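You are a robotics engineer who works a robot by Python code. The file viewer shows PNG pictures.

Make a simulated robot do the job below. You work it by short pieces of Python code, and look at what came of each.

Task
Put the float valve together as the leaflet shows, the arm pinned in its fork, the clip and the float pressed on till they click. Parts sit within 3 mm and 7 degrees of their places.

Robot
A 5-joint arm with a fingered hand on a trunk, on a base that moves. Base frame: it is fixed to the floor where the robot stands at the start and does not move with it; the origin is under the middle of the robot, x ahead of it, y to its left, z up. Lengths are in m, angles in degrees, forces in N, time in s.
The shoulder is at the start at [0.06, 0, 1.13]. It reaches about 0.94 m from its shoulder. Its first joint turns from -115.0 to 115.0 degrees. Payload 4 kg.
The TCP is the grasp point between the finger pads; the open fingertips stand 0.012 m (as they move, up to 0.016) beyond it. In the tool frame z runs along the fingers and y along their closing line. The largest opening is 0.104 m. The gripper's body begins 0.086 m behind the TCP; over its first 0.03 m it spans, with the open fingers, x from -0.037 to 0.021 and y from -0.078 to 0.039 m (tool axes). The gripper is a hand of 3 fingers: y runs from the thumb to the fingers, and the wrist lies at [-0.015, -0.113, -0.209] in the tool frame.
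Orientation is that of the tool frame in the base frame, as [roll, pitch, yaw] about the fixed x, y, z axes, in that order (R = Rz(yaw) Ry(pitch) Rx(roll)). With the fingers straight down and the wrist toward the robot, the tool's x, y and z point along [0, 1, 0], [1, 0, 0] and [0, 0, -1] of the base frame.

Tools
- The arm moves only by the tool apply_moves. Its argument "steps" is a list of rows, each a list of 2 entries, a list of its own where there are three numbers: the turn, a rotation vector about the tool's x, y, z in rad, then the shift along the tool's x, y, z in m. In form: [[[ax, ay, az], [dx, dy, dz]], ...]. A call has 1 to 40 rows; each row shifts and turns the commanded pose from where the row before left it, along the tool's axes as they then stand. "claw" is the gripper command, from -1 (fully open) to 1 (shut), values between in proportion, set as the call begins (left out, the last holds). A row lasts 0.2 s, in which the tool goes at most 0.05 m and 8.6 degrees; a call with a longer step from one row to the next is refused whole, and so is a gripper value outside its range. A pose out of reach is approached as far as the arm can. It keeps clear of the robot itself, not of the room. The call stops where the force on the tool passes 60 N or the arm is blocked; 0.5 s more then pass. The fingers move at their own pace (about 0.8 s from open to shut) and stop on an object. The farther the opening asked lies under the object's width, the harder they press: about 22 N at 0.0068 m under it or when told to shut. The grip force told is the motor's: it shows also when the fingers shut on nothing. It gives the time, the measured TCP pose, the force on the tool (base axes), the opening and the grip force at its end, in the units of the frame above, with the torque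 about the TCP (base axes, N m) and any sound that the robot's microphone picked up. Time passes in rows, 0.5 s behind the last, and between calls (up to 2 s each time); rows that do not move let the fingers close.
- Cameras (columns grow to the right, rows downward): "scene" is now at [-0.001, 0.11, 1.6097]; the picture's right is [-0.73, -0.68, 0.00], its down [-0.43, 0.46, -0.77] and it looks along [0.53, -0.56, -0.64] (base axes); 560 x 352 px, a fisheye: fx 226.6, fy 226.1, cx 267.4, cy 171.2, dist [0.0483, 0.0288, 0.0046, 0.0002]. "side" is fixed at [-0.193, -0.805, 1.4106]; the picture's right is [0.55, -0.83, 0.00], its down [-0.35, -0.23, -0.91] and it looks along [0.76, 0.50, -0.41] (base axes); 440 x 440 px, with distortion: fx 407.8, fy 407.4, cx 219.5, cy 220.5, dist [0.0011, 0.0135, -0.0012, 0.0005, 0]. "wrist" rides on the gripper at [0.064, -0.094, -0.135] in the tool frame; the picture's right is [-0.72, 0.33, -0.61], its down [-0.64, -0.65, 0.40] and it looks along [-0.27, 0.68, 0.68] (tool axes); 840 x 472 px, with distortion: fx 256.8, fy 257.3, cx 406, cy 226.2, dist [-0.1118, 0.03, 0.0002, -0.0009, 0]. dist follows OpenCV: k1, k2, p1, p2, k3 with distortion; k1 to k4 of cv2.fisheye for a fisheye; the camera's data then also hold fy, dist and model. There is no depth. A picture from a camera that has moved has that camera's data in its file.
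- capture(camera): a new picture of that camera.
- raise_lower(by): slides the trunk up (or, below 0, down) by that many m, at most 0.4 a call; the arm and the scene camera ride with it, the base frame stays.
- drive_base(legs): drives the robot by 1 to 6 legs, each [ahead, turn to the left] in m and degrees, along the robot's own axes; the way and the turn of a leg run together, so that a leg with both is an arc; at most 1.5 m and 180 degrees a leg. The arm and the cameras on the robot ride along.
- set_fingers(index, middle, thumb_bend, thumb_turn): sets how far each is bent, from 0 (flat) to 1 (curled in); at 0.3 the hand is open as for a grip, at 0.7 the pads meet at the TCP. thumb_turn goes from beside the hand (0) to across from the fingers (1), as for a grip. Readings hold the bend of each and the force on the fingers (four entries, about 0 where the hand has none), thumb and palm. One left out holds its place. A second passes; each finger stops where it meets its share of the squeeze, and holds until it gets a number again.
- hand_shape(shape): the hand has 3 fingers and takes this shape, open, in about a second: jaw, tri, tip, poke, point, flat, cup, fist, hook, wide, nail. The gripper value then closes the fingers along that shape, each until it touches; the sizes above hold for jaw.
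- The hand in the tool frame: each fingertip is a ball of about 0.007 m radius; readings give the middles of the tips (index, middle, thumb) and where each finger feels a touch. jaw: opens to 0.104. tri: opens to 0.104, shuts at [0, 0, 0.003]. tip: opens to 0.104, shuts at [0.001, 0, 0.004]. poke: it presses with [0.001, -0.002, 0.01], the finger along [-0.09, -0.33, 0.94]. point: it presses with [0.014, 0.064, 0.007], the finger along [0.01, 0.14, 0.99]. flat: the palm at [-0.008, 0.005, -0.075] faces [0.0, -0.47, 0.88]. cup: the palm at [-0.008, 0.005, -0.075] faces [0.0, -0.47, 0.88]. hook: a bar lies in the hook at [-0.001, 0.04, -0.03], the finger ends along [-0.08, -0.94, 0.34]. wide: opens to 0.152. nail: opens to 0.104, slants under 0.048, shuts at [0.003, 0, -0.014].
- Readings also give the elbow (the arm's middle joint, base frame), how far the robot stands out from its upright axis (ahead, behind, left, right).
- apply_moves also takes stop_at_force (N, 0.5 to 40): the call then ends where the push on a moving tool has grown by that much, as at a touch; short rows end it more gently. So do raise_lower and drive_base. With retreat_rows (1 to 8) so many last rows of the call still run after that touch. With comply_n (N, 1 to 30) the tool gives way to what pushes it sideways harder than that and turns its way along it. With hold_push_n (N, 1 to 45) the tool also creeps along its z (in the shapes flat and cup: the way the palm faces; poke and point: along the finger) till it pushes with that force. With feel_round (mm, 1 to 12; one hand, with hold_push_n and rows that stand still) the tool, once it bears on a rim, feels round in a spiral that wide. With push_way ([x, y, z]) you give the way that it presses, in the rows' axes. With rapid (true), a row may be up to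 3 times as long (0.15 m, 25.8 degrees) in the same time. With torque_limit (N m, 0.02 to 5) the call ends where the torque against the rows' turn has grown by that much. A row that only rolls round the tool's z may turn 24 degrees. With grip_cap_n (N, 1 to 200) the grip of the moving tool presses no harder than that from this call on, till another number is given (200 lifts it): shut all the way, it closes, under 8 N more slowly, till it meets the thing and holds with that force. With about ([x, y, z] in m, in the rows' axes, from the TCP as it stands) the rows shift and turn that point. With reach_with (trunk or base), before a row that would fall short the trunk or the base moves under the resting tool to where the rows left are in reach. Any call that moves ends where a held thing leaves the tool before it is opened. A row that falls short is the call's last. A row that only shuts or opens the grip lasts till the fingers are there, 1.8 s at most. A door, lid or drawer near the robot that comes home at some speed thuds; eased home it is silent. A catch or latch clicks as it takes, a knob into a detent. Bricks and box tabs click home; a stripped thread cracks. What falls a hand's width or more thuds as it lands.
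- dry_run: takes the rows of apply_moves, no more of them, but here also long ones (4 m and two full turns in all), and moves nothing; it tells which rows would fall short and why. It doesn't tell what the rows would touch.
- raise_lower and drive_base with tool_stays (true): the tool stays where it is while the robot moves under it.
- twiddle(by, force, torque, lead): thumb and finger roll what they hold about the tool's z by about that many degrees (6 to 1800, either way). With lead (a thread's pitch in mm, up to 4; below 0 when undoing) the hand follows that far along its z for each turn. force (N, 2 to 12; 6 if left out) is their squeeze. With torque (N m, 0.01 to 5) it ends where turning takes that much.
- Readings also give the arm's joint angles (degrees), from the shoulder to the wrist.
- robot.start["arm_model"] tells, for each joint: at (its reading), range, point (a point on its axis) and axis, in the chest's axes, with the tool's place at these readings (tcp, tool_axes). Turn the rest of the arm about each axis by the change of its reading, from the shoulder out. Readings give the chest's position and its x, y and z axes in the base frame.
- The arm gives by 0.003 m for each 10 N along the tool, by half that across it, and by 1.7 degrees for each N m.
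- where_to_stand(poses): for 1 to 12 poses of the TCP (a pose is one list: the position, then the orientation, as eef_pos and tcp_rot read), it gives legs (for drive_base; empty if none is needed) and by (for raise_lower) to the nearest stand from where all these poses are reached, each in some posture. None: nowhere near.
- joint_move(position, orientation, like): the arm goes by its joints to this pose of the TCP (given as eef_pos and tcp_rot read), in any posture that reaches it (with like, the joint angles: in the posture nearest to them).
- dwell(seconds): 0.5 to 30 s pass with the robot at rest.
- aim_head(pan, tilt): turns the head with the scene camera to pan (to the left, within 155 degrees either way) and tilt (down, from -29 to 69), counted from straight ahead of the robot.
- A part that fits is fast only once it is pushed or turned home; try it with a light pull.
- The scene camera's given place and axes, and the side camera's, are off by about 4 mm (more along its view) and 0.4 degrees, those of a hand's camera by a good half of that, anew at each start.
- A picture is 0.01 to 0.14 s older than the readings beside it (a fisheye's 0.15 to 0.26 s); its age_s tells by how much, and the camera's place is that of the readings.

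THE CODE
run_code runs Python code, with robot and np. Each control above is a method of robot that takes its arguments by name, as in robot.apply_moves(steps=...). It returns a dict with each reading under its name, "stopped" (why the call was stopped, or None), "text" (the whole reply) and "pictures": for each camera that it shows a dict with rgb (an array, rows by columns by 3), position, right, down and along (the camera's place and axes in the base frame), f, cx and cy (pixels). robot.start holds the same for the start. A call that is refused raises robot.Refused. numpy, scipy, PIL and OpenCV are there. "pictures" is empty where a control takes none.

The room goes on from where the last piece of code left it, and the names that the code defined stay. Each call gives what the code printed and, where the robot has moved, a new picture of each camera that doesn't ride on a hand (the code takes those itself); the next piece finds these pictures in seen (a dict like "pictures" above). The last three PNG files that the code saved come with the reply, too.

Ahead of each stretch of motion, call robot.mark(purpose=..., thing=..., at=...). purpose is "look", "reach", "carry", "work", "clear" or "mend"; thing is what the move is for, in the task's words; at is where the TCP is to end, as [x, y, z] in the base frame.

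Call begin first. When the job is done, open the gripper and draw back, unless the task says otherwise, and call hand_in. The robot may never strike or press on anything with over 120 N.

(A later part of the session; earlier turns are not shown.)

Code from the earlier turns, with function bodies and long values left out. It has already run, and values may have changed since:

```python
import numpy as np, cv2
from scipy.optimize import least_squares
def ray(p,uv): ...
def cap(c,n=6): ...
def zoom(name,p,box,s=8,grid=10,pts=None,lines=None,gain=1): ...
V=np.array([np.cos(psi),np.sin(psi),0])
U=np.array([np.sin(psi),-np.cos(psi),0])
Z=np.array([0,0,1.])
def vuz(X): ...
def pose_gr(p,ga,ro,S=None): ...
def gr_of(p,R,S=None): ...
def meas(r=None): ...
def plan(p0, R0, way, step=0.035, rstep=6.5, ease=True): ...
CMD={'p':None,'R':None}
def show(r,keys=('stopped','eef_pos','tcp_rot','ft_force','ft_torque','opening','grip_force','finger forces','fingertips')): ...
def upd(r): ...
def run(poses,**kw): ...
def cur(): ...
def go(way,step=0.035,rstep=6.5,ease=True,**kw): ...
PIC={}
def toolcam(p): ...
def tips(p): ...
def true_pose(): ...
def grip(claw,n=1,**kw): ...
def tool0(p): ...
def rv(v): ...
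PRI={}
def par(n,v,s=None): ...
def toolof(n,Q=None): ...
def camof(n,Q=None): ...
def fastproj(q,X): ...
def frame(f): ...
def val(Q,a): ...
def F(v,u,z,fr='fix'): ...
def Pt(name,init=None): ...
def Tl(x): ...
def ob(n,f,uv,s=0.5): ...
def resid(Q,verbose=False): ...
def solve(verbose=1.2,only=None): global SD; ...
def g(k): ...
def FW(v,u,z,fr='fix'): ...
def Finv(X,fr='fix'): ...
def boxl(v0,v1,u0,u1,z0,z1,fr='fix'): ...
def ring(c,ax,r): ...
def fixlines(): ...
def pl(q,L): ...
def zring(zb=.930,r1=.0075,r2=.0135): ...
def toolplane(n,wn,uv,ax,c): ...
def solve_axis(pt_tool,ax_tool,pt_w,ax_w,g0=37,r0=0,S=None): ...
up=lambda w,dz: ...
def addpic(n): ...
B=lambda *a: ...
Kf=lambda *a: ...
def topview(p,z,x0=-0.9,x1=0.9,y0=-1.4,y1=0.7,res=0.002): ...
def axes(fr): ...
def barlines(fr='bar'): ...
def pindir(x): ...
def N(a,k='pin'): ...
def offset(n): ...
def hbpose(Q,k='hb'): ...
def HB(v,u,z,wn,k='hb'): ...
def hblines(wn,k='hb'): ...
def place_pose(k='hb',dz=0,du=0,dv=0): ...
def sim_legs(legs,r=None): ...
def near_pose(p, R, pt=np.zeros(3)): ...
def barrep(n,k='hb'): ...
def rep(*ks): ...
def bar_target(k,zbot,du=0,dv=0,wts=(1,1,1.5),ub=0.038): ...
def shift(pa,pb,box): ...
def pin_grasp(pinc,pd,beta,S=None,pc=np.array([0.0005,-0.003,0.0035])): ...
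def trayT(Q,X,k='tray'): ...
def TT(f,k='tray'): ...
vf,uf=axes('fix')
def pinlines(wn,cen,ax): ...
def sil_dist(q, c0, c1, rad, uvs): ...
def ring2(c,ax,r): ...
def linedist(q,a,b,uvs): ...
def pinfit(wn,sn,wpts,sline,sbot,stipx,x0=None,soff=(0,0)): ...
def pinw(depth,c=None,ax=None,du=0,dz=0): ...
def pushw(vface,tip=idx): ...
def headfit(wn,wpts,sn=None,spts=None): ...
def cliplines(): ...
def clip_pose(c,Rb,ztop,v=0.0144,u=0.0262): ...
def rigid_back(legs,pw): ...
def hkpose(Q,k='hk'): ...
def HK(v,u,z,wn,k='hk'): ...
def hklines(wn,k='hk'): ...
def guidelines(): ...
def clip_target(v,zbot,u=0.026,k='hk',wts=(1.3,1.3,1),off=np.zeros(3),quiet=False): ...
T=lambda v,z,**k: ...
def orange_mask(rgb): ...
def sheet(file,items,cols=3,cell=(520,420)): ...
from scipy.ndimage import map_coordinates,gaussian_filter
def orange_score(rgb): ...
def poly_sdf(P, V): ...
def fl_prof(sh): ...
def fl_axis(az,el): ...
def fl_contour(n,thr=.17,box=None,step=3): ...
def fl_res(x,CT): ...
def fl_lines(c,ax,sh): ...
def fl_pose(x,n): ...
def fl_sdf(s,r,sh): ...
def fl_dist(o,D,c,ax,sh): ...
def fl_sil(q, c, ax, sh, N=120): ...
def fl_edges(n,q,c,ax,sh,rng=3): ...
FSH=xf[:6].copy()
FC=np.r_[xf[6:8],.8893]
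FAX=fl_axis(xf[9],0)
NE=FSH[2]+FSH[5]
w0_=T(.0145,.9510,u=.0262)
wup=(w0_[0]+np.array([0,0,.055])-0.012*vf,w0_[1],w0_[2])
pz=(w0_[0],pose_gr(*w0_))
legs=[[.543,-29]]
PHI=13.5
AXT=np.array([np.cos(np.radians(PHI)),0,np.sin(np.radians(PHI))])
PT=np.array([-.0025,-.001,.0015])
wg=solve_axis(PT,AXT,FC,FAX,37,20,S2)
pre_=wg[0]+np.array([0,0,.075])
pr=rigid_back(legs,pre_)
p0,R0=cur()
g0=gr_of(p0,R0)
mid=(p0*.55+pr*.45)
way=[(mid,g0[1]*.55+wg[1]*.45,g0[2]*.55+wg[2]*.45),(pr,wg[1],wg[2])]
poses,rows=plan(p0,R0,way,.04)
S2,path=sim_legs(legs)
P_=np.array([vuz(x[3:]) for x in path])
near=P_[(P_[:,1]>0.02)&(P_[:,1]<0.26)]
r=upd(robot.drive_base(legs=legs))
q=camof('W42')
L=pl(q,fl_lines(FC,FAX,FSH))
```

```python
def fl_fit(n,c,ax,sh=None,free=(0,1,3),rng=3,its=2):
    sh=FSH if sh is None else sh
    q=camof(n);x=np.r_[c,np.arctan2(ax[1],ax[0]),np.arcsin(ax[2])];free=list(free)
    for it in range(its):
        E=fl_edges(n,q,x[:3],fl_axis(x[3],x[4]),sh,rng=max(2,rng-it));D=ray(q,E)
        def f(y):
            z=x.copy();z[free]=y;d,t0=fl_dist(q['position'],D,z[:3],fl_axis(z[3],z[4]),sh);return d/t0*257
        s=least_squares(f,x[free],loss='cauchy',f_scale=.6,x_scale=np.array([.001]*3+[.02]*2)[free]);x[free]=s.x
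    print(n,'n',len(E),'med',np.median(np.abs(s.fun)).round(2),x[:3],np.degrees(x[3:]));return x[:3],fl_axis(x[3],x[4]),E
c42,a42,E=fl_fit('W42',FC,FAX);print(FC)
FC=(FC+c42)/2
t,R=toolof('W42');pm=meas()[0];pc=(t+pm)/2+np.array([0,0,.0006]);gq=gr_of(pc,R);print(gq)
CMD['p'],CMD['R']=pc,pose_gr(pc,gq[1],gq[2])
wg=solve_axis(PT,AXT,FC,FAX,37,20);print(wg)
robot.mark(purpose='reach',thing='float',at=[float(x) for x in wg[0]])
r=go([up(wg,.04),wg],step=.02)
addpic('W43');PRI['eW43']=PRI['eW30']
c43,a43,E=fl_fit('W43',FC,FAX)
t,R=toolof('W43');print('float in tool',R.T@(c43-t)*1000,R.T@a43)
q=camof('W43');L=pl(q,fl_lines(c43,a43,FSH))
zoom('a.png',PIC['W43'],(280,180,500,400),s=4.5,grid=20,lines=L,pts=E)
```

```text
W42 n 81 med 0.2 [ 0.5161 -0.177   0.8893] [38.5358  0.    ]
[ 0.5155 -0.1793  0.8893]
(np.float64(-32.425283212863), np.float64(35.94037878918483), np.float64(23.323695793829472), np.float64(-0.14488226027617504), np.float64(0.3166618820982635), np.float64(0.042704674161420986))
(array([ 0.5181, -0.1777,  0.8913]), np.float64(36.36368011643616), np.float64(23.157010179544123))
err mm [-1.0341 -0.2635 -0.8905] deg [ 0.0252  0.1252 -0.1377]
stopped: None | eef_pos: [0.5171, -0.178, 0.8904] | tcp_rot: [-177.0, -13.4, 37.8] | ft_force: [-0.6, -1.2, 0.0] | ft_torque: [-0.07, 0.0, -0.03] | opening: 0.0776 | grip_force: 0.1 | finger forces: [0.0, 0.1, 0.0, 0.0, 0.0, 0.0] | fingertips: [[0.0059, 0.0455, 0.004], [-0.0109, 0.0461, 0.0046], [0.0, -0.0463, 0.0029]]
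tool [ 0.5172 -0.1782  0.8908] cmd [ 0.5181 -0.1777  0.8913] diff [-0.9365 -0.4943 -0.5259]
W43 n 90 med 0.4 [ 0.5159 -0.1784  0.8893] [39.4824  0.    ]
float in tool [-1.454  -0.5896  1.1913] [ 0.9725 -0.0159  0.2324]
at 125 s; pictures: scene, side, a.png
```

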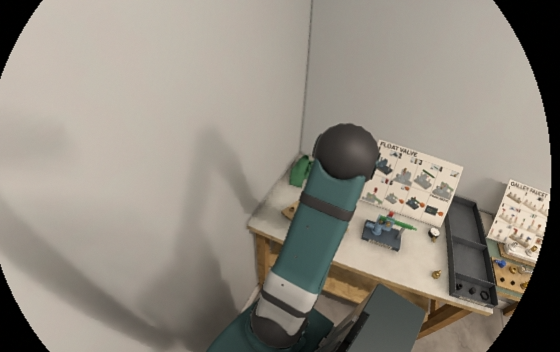

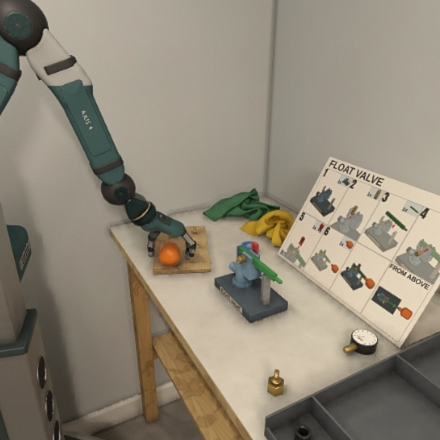

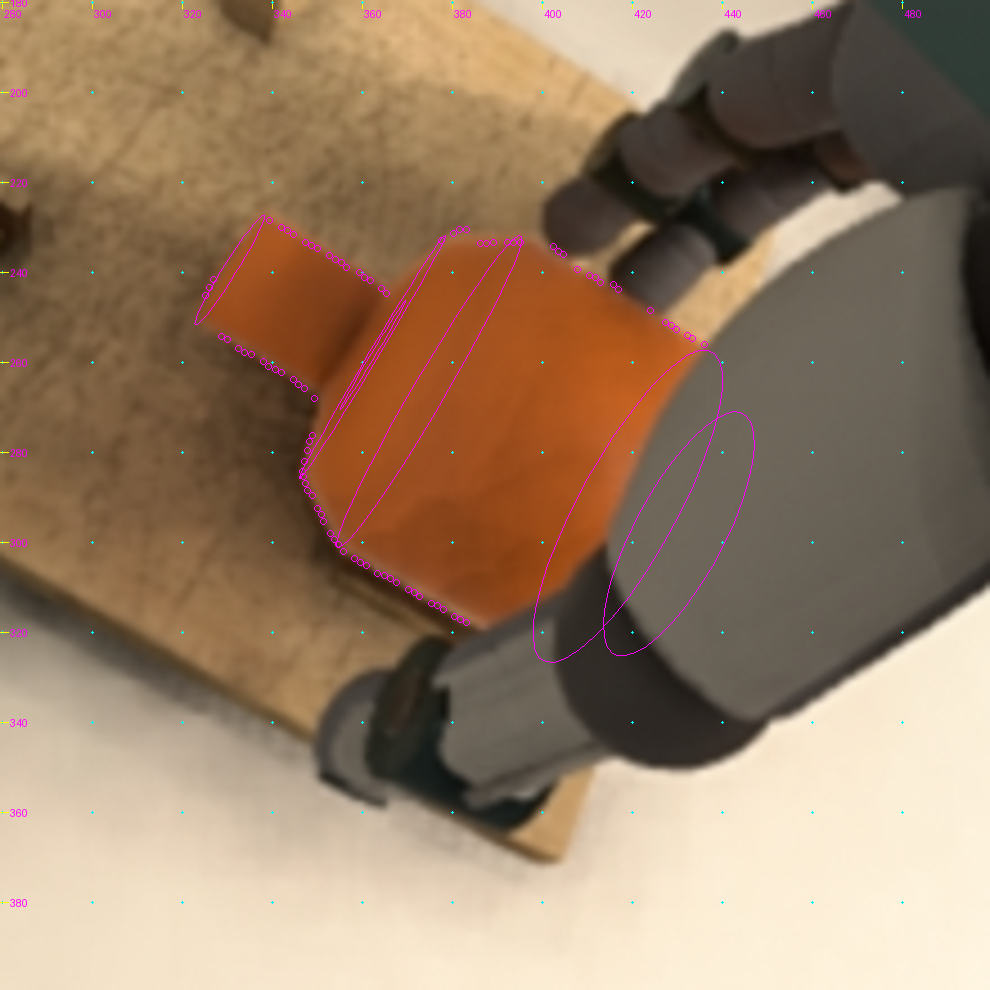

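```python
robot.mark(purpose='reach',thing='float',at=[float(x) for x in wg[0]])
r=grip(1-2*.0465/.104,n=1,grip_cap_n=20)
print([l for l in r['text'].split('\n') if l.startswith(('touch','heard','bend'))])
addpic('W44');PRI['eW44']=PRI['eW30']
c44,a44,E=fl_fit('W44',c43,a43)
t,R=toolof('W44');print('float in tool',R.T@(c44-t)*1000,R.T@a44)
q=camof('W44');L=pl(q,fl_lines(c44,a44,FSH))
zoom('a.png',PIC['W44'],(280,180,500,400),s=4.5,grid=20,lines=L,pts=E)
```

```text
stopped: None | eef_pos: [0.5171, -0.1782, 0.8907] | tcp_rot: [-177.1, -13.4, 38.0] | ft_force: [0.0, 0.4, 0.5] | ft_torque: [0.0, -0.04, 0.03] | opening: 0.049 | grip_force: 16.2 | finger forces: [4.2, 1.6, 0.0, 0.1, 5.7, 0.1] | fingertips: [[0.0063, 0.0309, 0.0039], [-0.0118, 0.0305, 0.004], [-0.0002, -0.0326, 0.0027]]
['bend: [0.52, 0.51, 0.51, 1.0]', 'touch: [[0.0062, 0.0256, 0.0022], [-0.0114, 0.0264, 0.0029], [0.0007, -0.0284, 0.0018]]']
tool [ 0.5172 -0.1785  0.8911] cmd [ 0.5181 -0.1777  0.8913] diff [-0.9258 -0.7179 -0.2102]
W44 n 70 med 0.67 [ 0.5149 -0.1784  0.8893] [40.0618  0.    ]
float in tool [-2.1514 -1.3458  1.3873] [ 0.9722 -0.0246  0.2328]
at 126 s; pictures: scene, side, a.png
```

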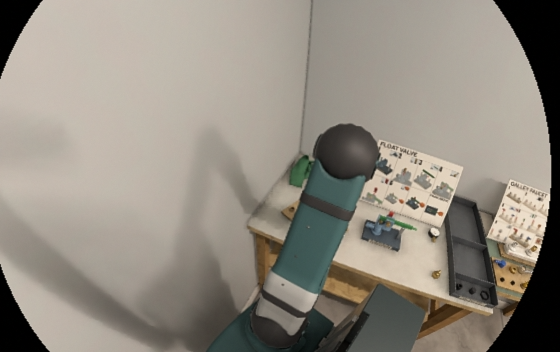

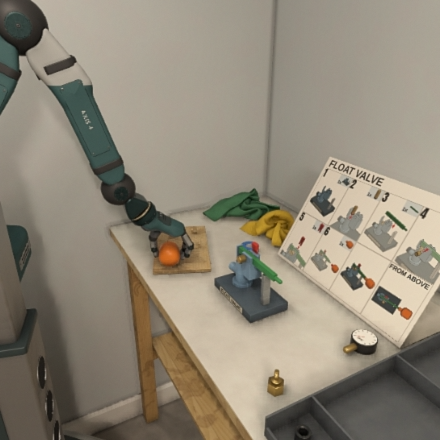

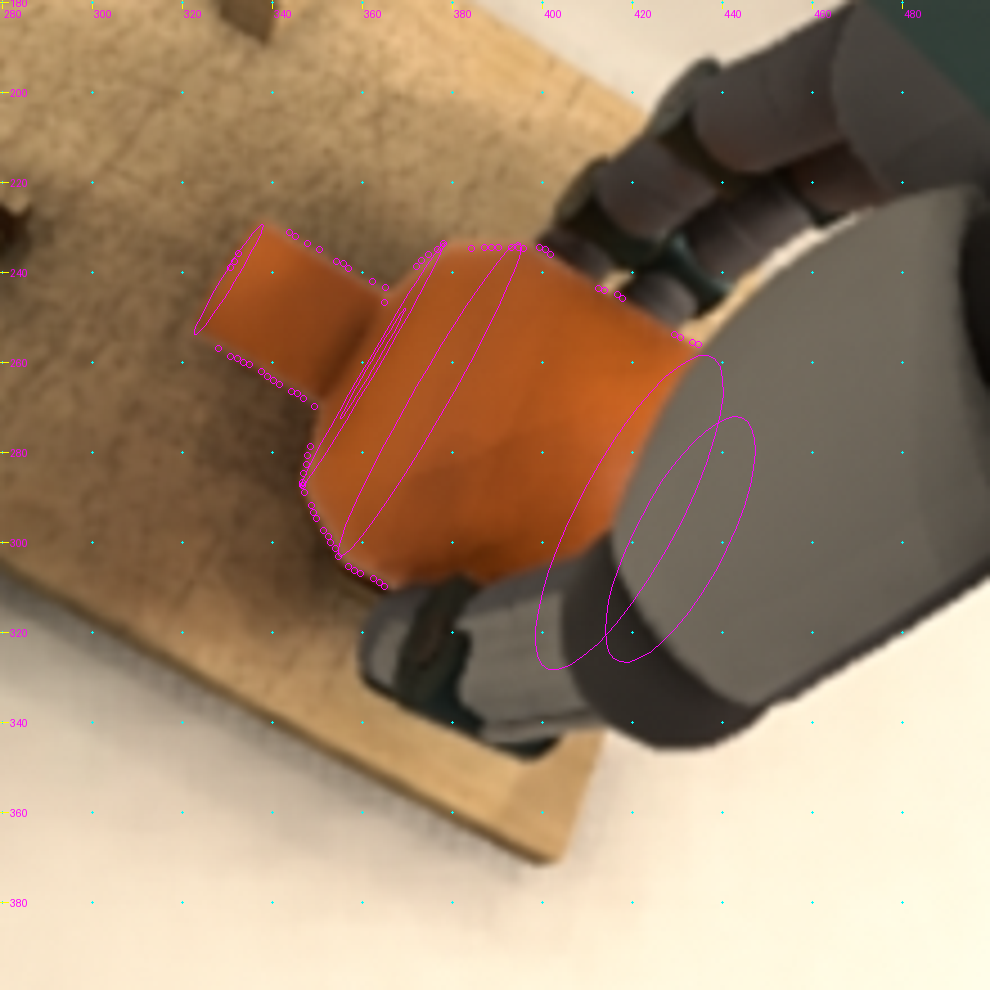

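```python
wl=up(wg,.072)
robot.mark(purpose='carry',thing='float',at=[float(x) for x in wl[0]])
r=go([wl],step=.016,claw=1-2*.039/.104,grip_cap_n=26)
print([l for l in r['text'].split('\n') if l.startswith(('touch','heard','bend'))])
addpic('W45');PRI['eW45']=PRI['eW30'];PIC['S45']=cap('side',4)
t4,R4=toolof('W44');t,R=toolof('W45');c0=t+R@R4.T@(c44-t4);a0_=R@R4.T@a44
c45,a45,E=fl_fit('W45',c0,a0_,free=(0,1,3),rng=4,its=3)
print('float in tool',R.T@(c45-t)*1000,R.T@a45)
c45b,a45b,E=fl_fit('W45',c45,a45,free=(0,1,2,3,4),rng=2,its=2)
print('float in tool',R.T@(c45b-t)*1000,R.T@a45b)
q=camof('W45');L=pl(q,fl_lines(c45b,a45b,FSH))
zoom('a.png',PIC['W45'],(280,180,500,400),s=4.5,grid=20,lines=L,pts=E)
zoom('b.png',PIC['S45'],(125,175,215,265),s=9,lines=pl(camof('S45'),fl_lines(c45b,a45b,FSH)))
```

```text
err mm [ 0.2659 -0.7635  0.4095] deg [-0.0517  0.0654  0.0748]
stopped: None | eef_pos: [0.5184, -0.1785, 0.9637] | tcp_rot: [-177.1, -13.4, 38.0] | ft_force: [-0.5, 0.5, -0.8] | ft_torque: [0.01, 0.0, 0.01] | opening: 0.0448 | grip_force: 18.0 | finger forces: [11.4, 7.2, 0.1, 0.1, 18.2, 0.0] | fingertips: [[0.0057, 0.0294, 0.0041], [-0.0115, 0.0301, 0.0035], [0.0, -0.0317, 0.0027]]
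['bend: [0.53, 0.53, 0.55, 1.0]', 'touch: [[0.0059, 0.0249, 0.0028], [-0.0106, 0.025, 0.0027], [0.0003, -0.028, 0.0016]]']
tool [ 0.5182 -0.1783  0.9638] cmd [ 0.5181 -0.1777  0.9633] diff [ 0.0597 -0.5146  0.495 ]
W45 n 85 med 0.27 [ 0.5159 -0.1789  0.962 ] [38.9955  0.0365]
float in tool [-2.5215 -0.8181  1.2726] [ 0.9727 -0.0068  0.232 ]
W45 n 84 med 0.29 [ 0.5155 -0.1786  0.9628] [38.4361 -0.7484]
float in tool [-2.5114 -1.3418  0.5185] [0.9695 0.0036 0.2449]
at 128 s; pictures: scene, side, a.png, b.png
```

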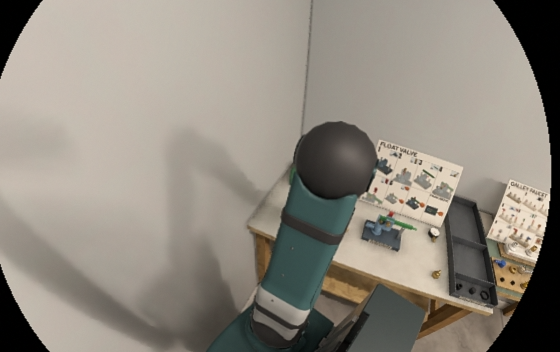

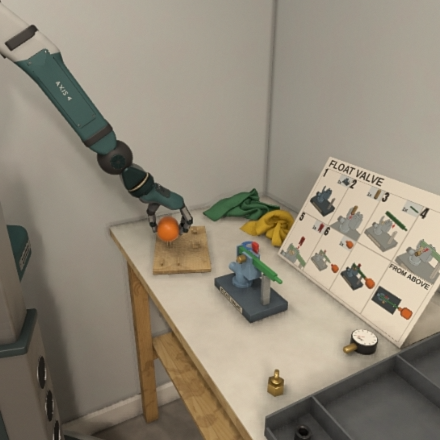

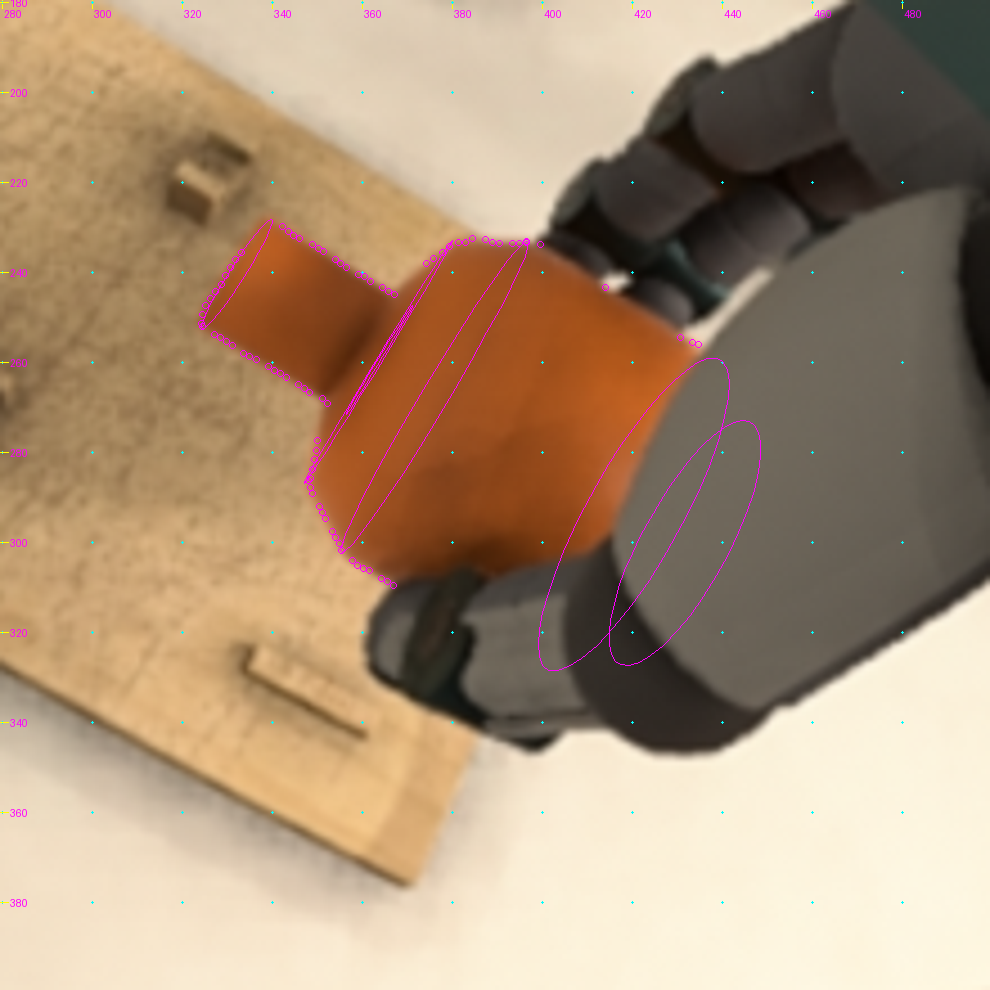

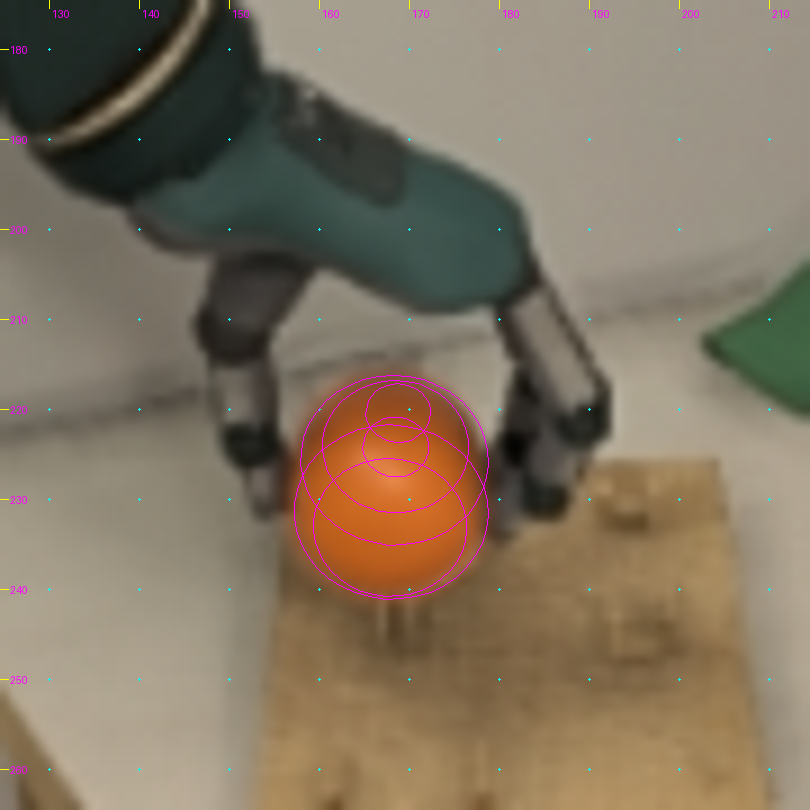

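```python
HC=np.array([-.0025,-.001,.0011]);HA=np.array([.972,-.003,.235]);HA/=np.linalg.norm(HA)
for legs in ([[-.543,29]],[[-.58,29]],[[-.61,29]],[[-.58,26]],[[-.60,27]]):
    S2,path=sim_legs(legs);print(legs,'shoulder vu',np.round(vuz(S2),3),'base vu',[np.round([path[i,:2]@V[:2],path[i,:2]@U[:2]],3) for i in(0,10,19)],round(np.degrees(path[-1,2]),1))
    for u_ in(.1263,.165):
        wf=solve_axis(HC,HA,FW(0,u_+NE,.9593),-uf,45,10,S2);Rf=pose_gr(*wf,S2);gq=gr_of(wf[0],Rf,S2)
        print('   place',np.round(wf[1:],1),'beta',round(np.degrees(np.arcsin(-Rf[2,1])),1),np.round(gq,3),'j1',round(np.degrees(path[-1,2])-gq[0],1))
    P_=np.array([vuz(x[3:]) for x in path]);print('   hand',np.round(P_[[0,5,10,15,19],:2],3).tolist())
```

```text
[[-0.543, 29]] shoulder vu [0.068 0.439 1.13 ] base vu [array([ 0.082, -0.013]), array([0.052, 0.256]), array([0.083, 0.498])] 75.8
   place [53.4 16.5] beta -14.9 [-14.676  53.434  16.483  -0.      0.431  -0.004] j1 90.4
!! residual [ 0.0004  0.0014  0.      0.0075 -0.0041 -0.    ]
   place [93.4  7.8] beta -55.6 [-17.816  93.366   7.779   0.      0.355  -0.149] j1 93.6
   hand [[0.533, -0.072], [0.499, 0.005], [0.474, 0.086], [0.459, 0.169], [0.456, 0.237]]
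[[-0.58, 29]] shoulder vu [0.068 0.476 1.13 ] base vu [array([ 0.082, -0.011]), array([0.049, 0.276]), array([0.082, 0.534])] 75.8
   place [40.9 21. ] beta -1.9 [-11.576  40.932  21.016   0.      0.48    0.027] j1 87.3
   place [54.5 16.2] beta -16.0 [-14.864  54.525  16.164  -0.      0.427  -0.008] j1 90.6
   hand [[0.533, -0.07], [0.496, 0.016], [0.471, 0.106], [0.458, 0.199], [0.455, 0.274]]
[[-0.61, 29]] shoulder vu [0.068 0.506 1.13 ] base vu [array([ 0.081, -0.01 ]), array([0.047, 0.292]), array([0.082, 0.564])] 75.8
   place [34.9 24.1] beta 4.4 [-9.109 34.919 24.139 -0.     0.511  0.039] j1 84.9
   place [43.3 20. ] beta -4.5 [-12.347  43.349  19.977  -0.      0.47    0.022] j1 88.1
   hand [[0.532, -0.069], [0.495, 0.025], [0.469, 0.123], [0.456, 0.223], [0.455, 0.303]]
[[-0.58, 26]] shoulder vu [0.056 0.476 1.13 ] base vu [array([ 0.082, -0.011]), array([0.045, 0.276]), array([0.067, 0.535])] 72.8
   place [41.8 20.6] beta -2.8 [-11.856  41.775  20.642   0.      0.489   0.025] j1 84.6
   place [55.9 15.8] beta -17.4 [-15.085  55.897  15.776  -0.      0.435  -0.012] j1 87.8
   hand [[0.533, -0.069], [0.497, 0.023], [0.471, 0.118], [0.457, 0.216], [0.453, 0.294]]
[[-0.6, 27]] shoulder vu [0.059 0.496 1.13 ] base vu [array([ 0.081, -0.01 ]), array([0.045, 0.287]), array([0.072, 0.555])] 73.8
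   place [37.2 22.9] beta 2.0 [-10.135  37.159  22.87   -0.      0.508   0.035] j1 83.9
   place [47.1 18.5] beta -8.3 [-13.356  47.088  18.545  -0.      0.463   0.013] j1 87.1
   hand [[0.533, -0.068], [0.496, 0.026], [0.47, 0.125], [0.456, 0.226], [0.454, 0.307]]
at 128 s; pictures: none, as the robot has not moved
```

```python
legs=[[-.615,29]];S2,path=sim_legs(legs)
wf=solve_axis(HC,HA,FW(0,.157+NE,.9593),-uf,45,10,S2)
robot.mark(purpose='carry',thing='float',at=[float(x) for x in wf[0]])
r=upd(robot.drive_base(legs=legs));show(r);print(r['robot x, y, heading'],r['chest position'])
CMD['p']=None
addpic('W46');PRI['eW46']=PRI['eW30']
q=camof('W46');L=pl(q,fixlines()+[ring(FW(0,u_,.9593),uf,.004) for u_ in(.1263,.141)])
zoom('a.png',PIC['W46'],(280,60,520,300),s=4.5,grid=20,lines=L)
zoom('b.png',PIC['W46'],(0,0,840,472),s=1.6,grid=50)
```

```text
stopped: None | eef_pos: [0.2536, -0.4906, 0.9624] | tcp_rot: [-177.2, -13.4, 67.0] | ft_force: [0.0, 0.0, -0.2] | ft_torque: [-0.02, 0.0, 0.01] | opening: 0.0443 | grip_force: 17.8 | finger forces: [11.3, 6.9, 0.1, 0.0, 18.0, 0.0] | fingertips: [[0.0057, 0.0294, 0.0041], [-0.0115, 0.0301, 0.0035], [0.0, -0.0317, 0.0027]]
[-0.1976, -0.5451, 75.7] [-0.1978, -0.545, 1.1304]
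tool [ 0.2538 -0.4906  0.9626] cmd None diff None
at 132 s; pictures: scene, side, a.png, b.png
```

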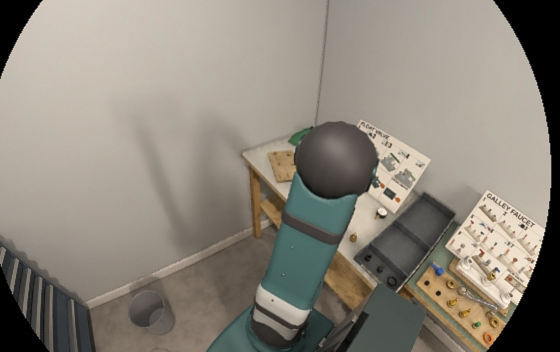

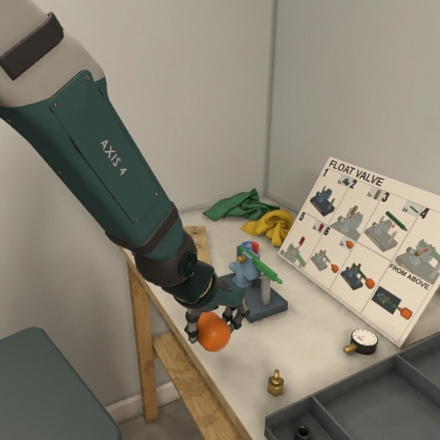

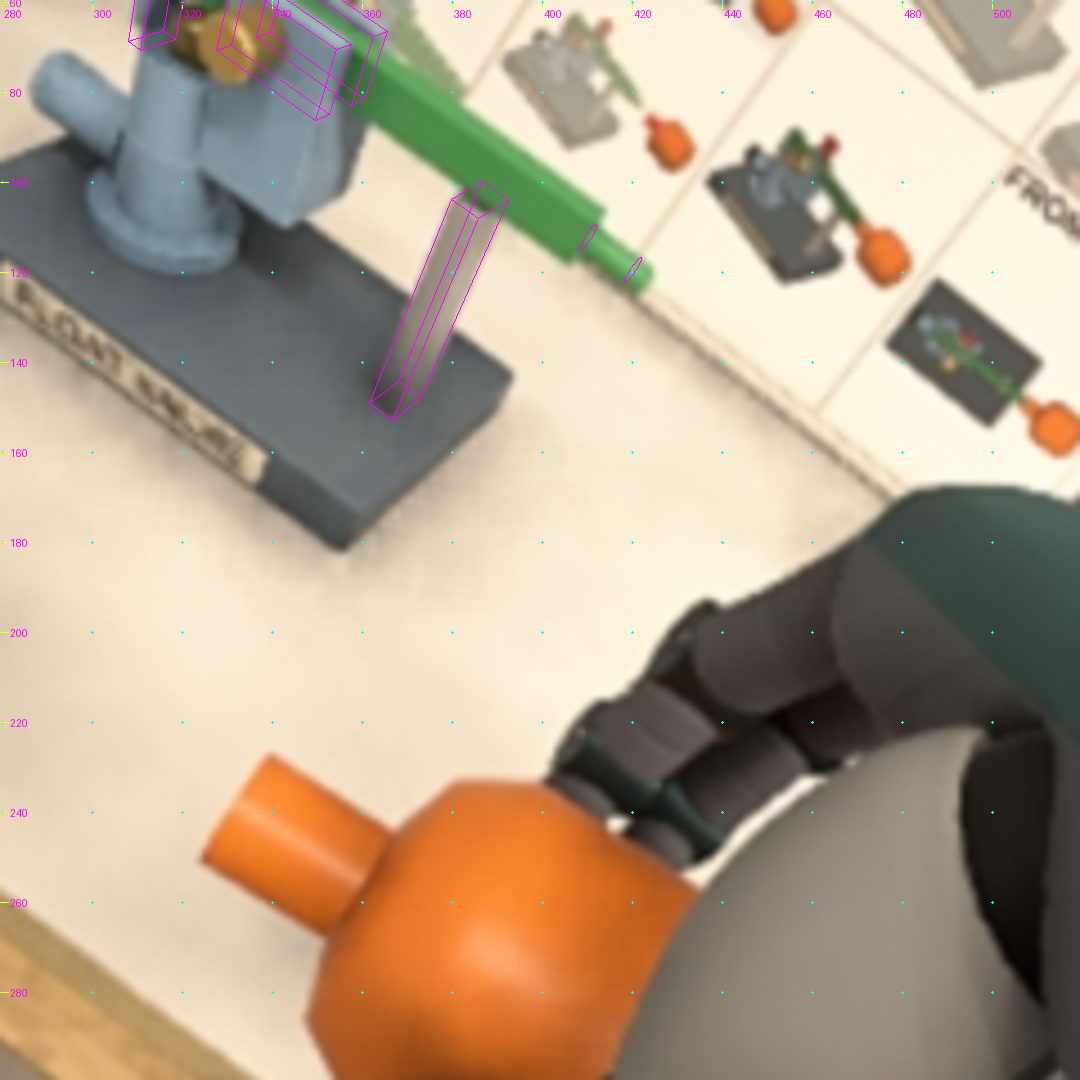

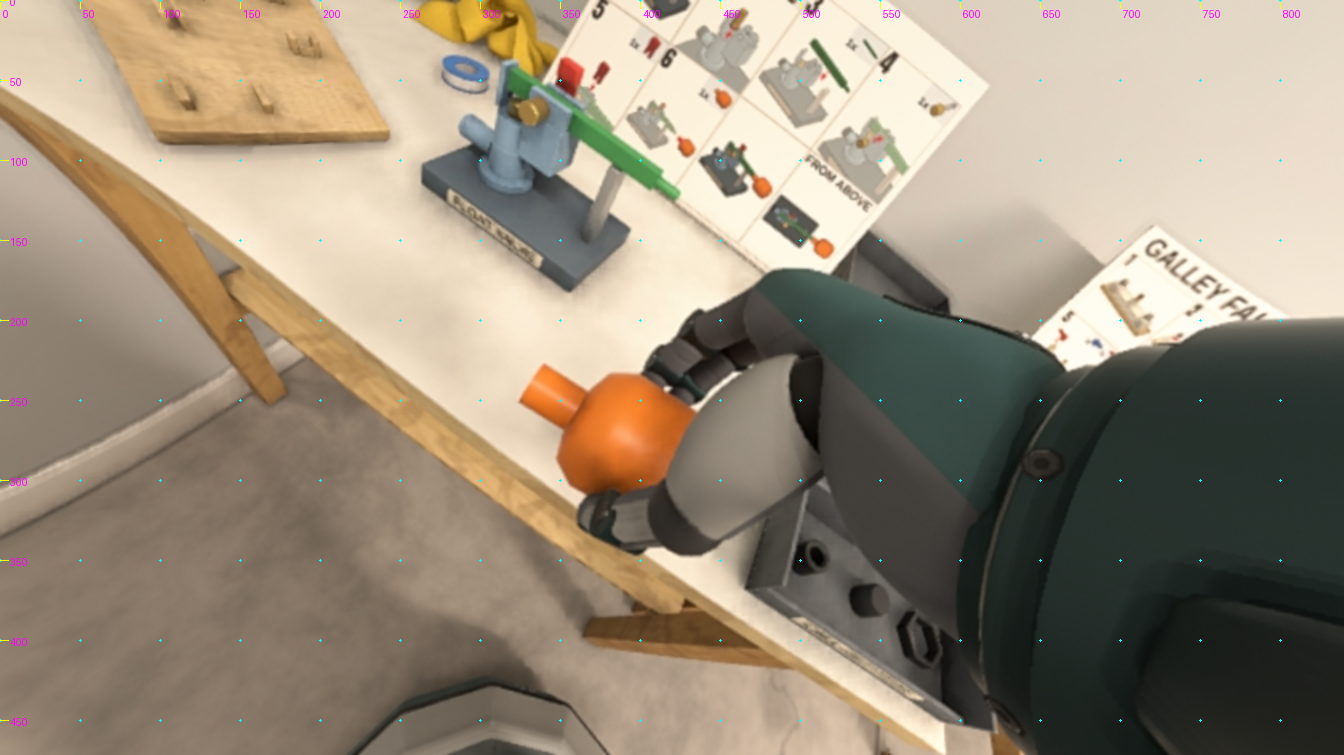

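```python
t,R=toolof('W46');pm=meas()[0];pc=(t+pm)/2;gq=gr_of(pc,R);print(gq)
CMD['p'],CMD['R']=pc,pose_gr(pc,gq[1],gq[2])
def FT(v,un,z,off=np.zeros(3),ax=None):
    ax=-uf if ax is None else ax
    return solve_axis(HC+NE*HA,HA,FW(v,un,z)-off,ax,40,20)
wf=FT(0,.157,.9593);wm=FT(-.04,.162,.9603);print(wf,wm)
robot.mark(purpose='carry',thing='float',at=[float(x) for x in wf[0]])
r=go([wm,wf],step=.03)
addpic('W47');PRI['eW47']=PRI['eW30'];PIC['S47']=cap('side',4)
t,R=toolof('W47');c47,a47,E=fl_fit('W47',t+R@HC,R@HA,free=(0,1,2,3,4),rng=3,its=2)
print('float in tool',R.T@(c47-t)*1000,R.T@a47,'neck end',np.array(Finv(c47+NE*a47))*1000, 'model',np.array(Finv(t+R@(HC+NE*HA)))*1000)
q=camof('W47');L=pl(q,fixlines()+[ring(FW(0,u_,.9593),uf,.004) for u_ in(.1263,.141)]+fl_lines(c47,a47,FSH))
zoom('a.png',PIC['W47'],(250,170,400,300),s=7,grid=10,lines=L)
zoom('b.png',PIC['W47'],(0,0,840,472),s=1.6,grid=50)
```

```text
(np.float64(-4.094278770809892), np.float64(36.411226077775616), np.float64(23.01566304589284), np.float64(-0.06831448228249902), np.float64(0.3176210203173544), np.float64(0.03732960782157835))
(array([ 0.4278, -0.576 ,  0.961 ]), np.float64(38.879035317490995), np.float64(21.98567115154062)) (array([ 0.3902, -0.5616,  0.9619]), np.float64(37.24292961630763), np.float64(22.825258442567648))
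err mm [ 1.6799 -0.697  -1.653 ] deg [ 0.0944  0.1554 -0.1764]
stopped: None | eef_pos: [0.4295, -0.5767, 0.9593] | tcp_rot: [-179.6, -13.6, 61.5] | ft_force: [0.7, -0.5, -1.5] | ft_torque: [0.01, 0.03, 0.0] | opening: 0.0449 | grip_force: 18.2 | finger forces: [10.5, 7.5, 0.0, 0.0, 17.9, 0.0] | fingertips: [[0.0057, 0.0294, 0.0041], [-0.0111, 0.0287, 0.0041], [0.0004, -0.033, 0.0034]]
tool [ 0.4289 -0.5766  0.9599] cmd [ 0.4278 -0.576   0.961 ] diff [ 1.089  -0.558  -1.0409]
W47 n 91 med 0.16 [ 0.4262 -0.5774  0.9599] [61.7136  1.1659]
float in tool [-2.0119 -1.9689 -0.4257] [ 0.9764 -0.0019  0.2159] neck end [  0.4621 156.8672 960.9203] model [  1.3551 156.9764 958.3004]
at 134 s; pictures: scene, side, a.png, b.png
```

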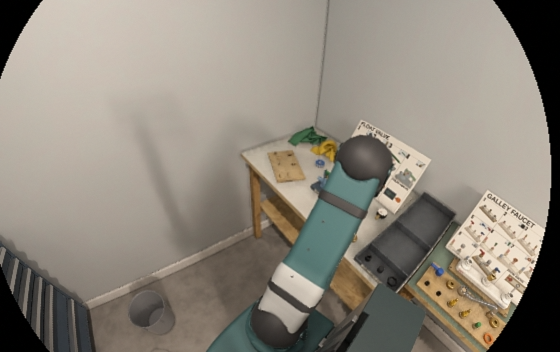

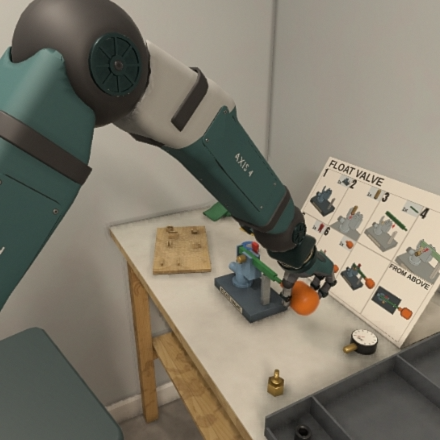

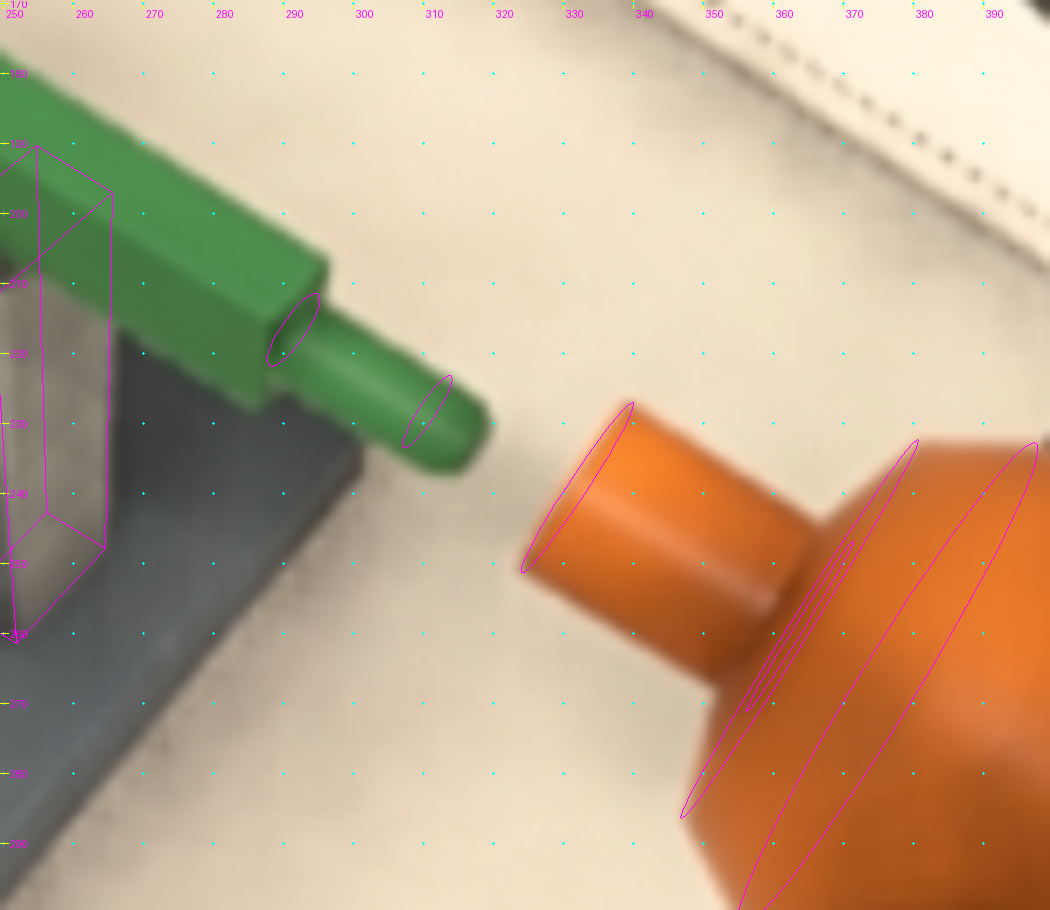

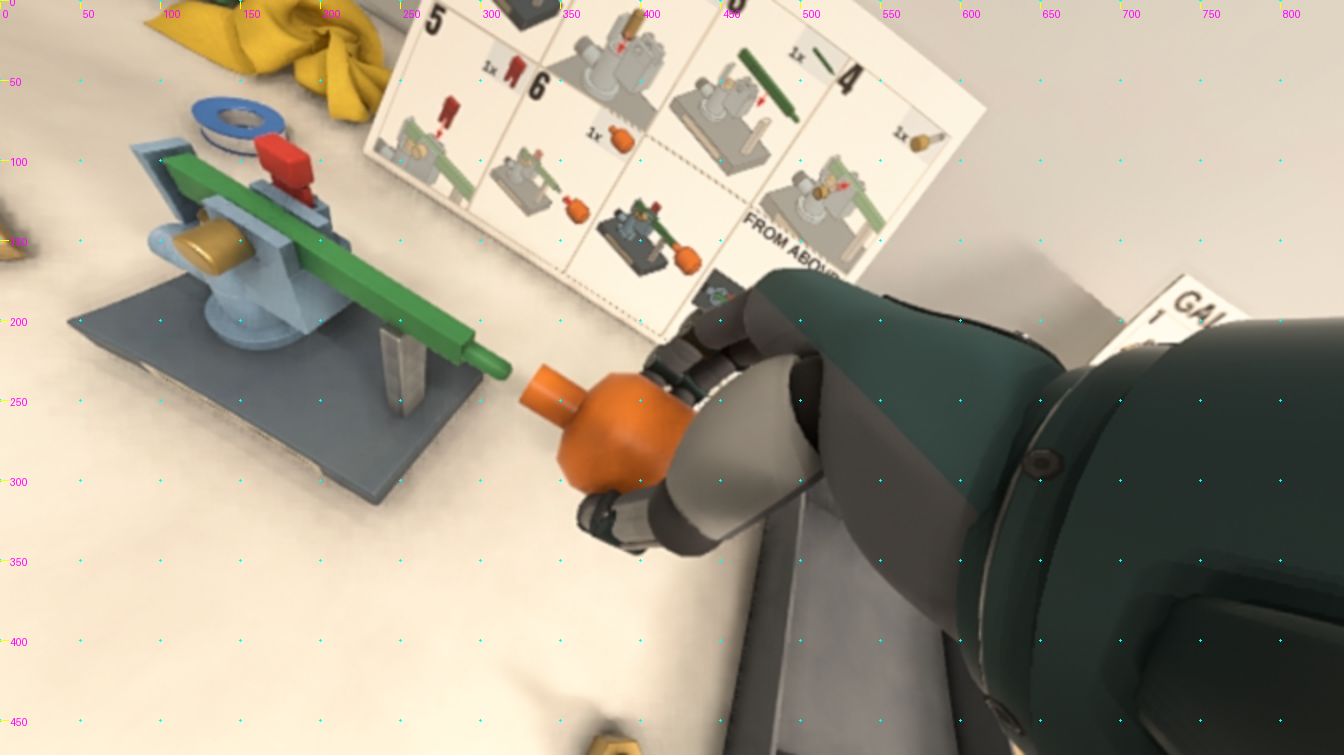

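```python
def edge_off(n,q,A,B,r,rng=3,N=14):
    # offset (m, across the view) of a cylinder's two outline edges from the model
    rgb=PIC[n]['rgb'].astype(float);lum=gaussian_filter(rgb@[.299,.587,.114],.5)
    ax=(B-A)/np.linalg.norm(B-A);res=[]
    d=(A+B)/2-q['position'];nn=np.cross(ax,d);nn/=np.linalg.norm(nn)
    if nn[2]<0: nn=-nn
    ts=np.arange(-.002,.00201,.00005)
    for sg in(1,-1):
        P=A+(B-A)*np.linspace(0,1,N)[:,None,None]+(sg*r+ts)[None,:,None]*nn
        uv=fastproj(q,P.reshape(-1,3));I=map_coordinates(lum,[uv[:,1],uv[:,0]],order=3).reshape(N,-1).mean(0)
        gr=np.abs(gaussian_filter(I,3,order=1));res.append(sg*r+ts[gr.argmax()])
    return (res[0]+res[1])/2,(res[0]-res[1])/2,nn
A_,b_=[],[]
for n in ['W31','W34','W35','W36','W38','W39','W40','W41','W46','W47']:
    q=camof(n);o,r_,nn=edge_off(n,q,FW(0,.134,.9593),FW(0,.141,.9593),.0042)
    print(n,'off %.2f r %.2f'%(o*1e3,r_*1e3),'n(v,z)',np.round([nn@vf,nn[2]],2));A_.append([nn@vf,nn[2]]);b_.append(o)
sol=np.linalg.lstsq(np.array(A_),np.array(b_),rcond=None)[0];print('dv,dz',sol*1e3,(np.array(A_)@sol-b_)*1e3)
t,R=toolof('W47');q=camof('W47')
for nm,c,a in(('fit',c47,a47),('pick model',t+R@HC,R@HA)):
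    for s0,s1 in((.042,.050),(.031,.039)):
        o,r_,nn=edge_off('W47',q,c+s0*a,c+s1*a,.0094);print(nm,s0,'off %.2f r %.2f'%(o*1e3,r_*1e3),np.round([nn@vf,nn[2]],2))
qs=camof('S47')
zoom('a.png',PIC['S47'],(255,255,335,330),s=11,lines=pl(qs,fixlines()+[ring(FW(0,u_,.9593),uf,.004) for u_ in(.1263,.141)]+fl_lines(c47,a47,FSH)))
zoom('b.png',PIC['S47'],(255,255,335,330),s=11)
```

```text
W31 off -0.48 r 4.32 n(v,z) [0.96 0.3 ]
W34 off -0.45 r 4.20 n(v,z) [0.93 0.38]
W35 off -0.93 r 4.22 n(v,z) [0.92 0.4 ]
W36 off -0.75 r 4.25 n(v,z) [0.91 0.42]
W38 off -0.10 r 4.25 n(v,z) [0.92 0.39]
W39 off -0.33 r 4.27 n(v,z) [0.91 0.42]
W40 off -0.00 r 4.15 n(v,z) [0.93 0.37]
W41 off -0.93 r 4.92 n(v,z) [0.49 0.87]
W46 off -0.98 r 4.92 n(v,z) [0.48 0.88]
W47 off 0.57 r 3.08 n(v,z) [0.85 0.52]
dv,dz [ 0.058  -0.9694] [ 0.2437  0.1388  0.5941  0.3991 -0.2282 -0.0282 -0.3002  0.1065  0.1532 -1.0338]
fit 0.042 off -0.03 r 9.42 [0.85 0.53]
fit 0.031 off -0.00 r 9.35 [0.85 0.53]
pick model 0.042 off 0.52 r 9.57 [0.85 0.53]
pick model 0.031 off 0.42 r 9.48 [0.85 0.53]
at 134 s; pictures: a.png, b.png
```

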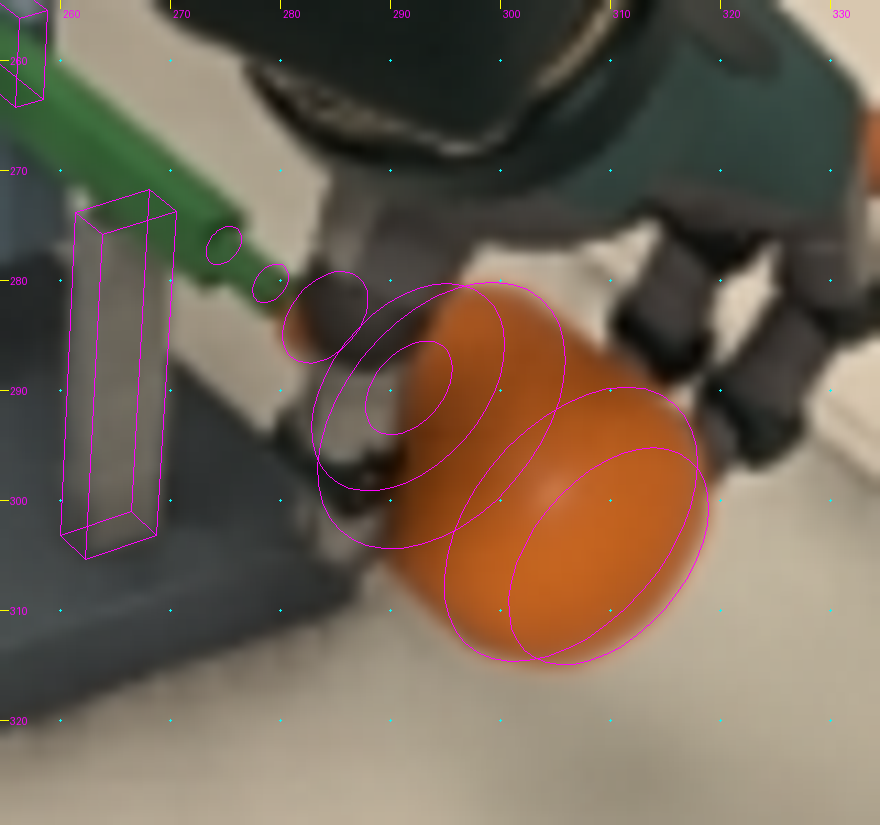

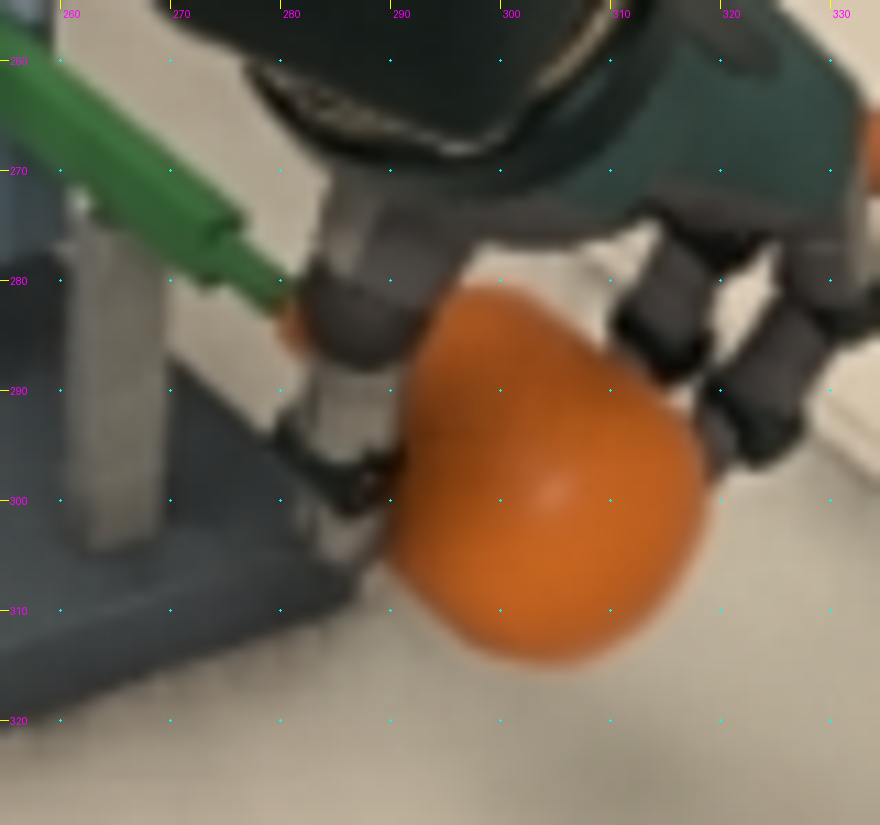

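```python
t,R=toolof('W47')
cm=(c47+t+R@HC)/2;am_=(a47+R@HA);am_/=np.linalg.norm(am_)
o,r_,nn=edge_off('W47',camof('W47'),cm+.042*am_,cm+.05*am_,.0094);cm=cm+o*nn
HC=R.T@(cm-t);HA=R.T@am_;print(HC*1e3,HA,np.array(Finv(cm+NE*am_))*1e3)
off=t-CMD['p'];print(off)
w1=FT(-.0001,.1495,.9586,off*.7);print(w1,(w1[0]-CMD['p'])@np.array([vf,uf,Z]).T*1e3)
robot.mark(purpose='carry',thing='float',at=[float(x) for x in w1[0]])
r=go([w1],step=.003,ease=False,stop_at_force=4)
addpic('W48');PRI['eW48']=PRI['eW30']
t,R=toolof('W48');q=camof('W48');c,a=t+R@HC,R@HA
print('neck end',np.array(Finv(c+NE*a))*1e3,'axis',a@vf,a[2])
o1,r1,nn=edge_off('W48',q,c+.042*a,c+.05*a,.0094);o2,r2,nn2=edge_off('W48',q,FW(0,.137,.9583),FW(0,.141,.9583),.0042)
print('neck',o1*1e3,r1*1e3,'spigot',o2*1e3,r2*1e3,'rel across',((c+NE*a-FW(0,.1495,.9583))@nn+o1-o2)*1e3)
L=pl(q,fixlines()+[ring(FW(0,u_,.9583),uf,.0042) for u_ in(.127,.141)]+fl_lines(c,a,FSH)+[ring(c+NE*a,a,.0047)])
zoom('a.png',PIC['W48'],(280,195,380,275),s=10,grid=10,lines=L)
```

```text
[-2.2254 -1.273   0.2074] [ 0.9742 -0.0024  0.2255] [  1.1209 156.9214 959.7424]
[ 0.0011 -0.0006 -0.001 ]
(array([ 0.4307, -0.5691,  0.96  ]), np.float64(35.50518673891237), np.float64(22.781443720625727)) [-0.6495 -7.4359 -1.0016]
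err mm [ 0.2555  0.4355 -1.0515] deg [-0.073  -0.1391 -0.1144]
stopped: None | eef_pos: [0.431, -0.5687, 0.9589] | tcp_rot: [-176.5, -13.0, 60.9] | ft_force: [-0.8, -0.3, -0.5] | ft_torque: [0.0, 0.02, -0.03] | opening: 0.0449 | grip_force: 18.1 | finger forces: [10.6, 7.6, 0.1, 0.0, 17.9, 0.1] | fingertips: [[0.0057, 0.0294, 0.0041], [-0.0111, 0.0287, 0.0041], [0.0004, -0.033, 0.0034]]
tool [ 0.4315 -0.5701  0.9595] cmd [ 0.4307 -0.5691  0.96  ] diff [ 0.7433 -0.9558 -0.4853]
neck end [  0.2392 150.005  958.8696] axis 0.0017633601601144094 0.000629012297295748
neck -0.25000000000000283 9.500000000000002 spigot 0.2749999999999962 4.2749999999999995 rel across -0.03891582745158874
at 135 s; pictures: scene, side, a.png
```

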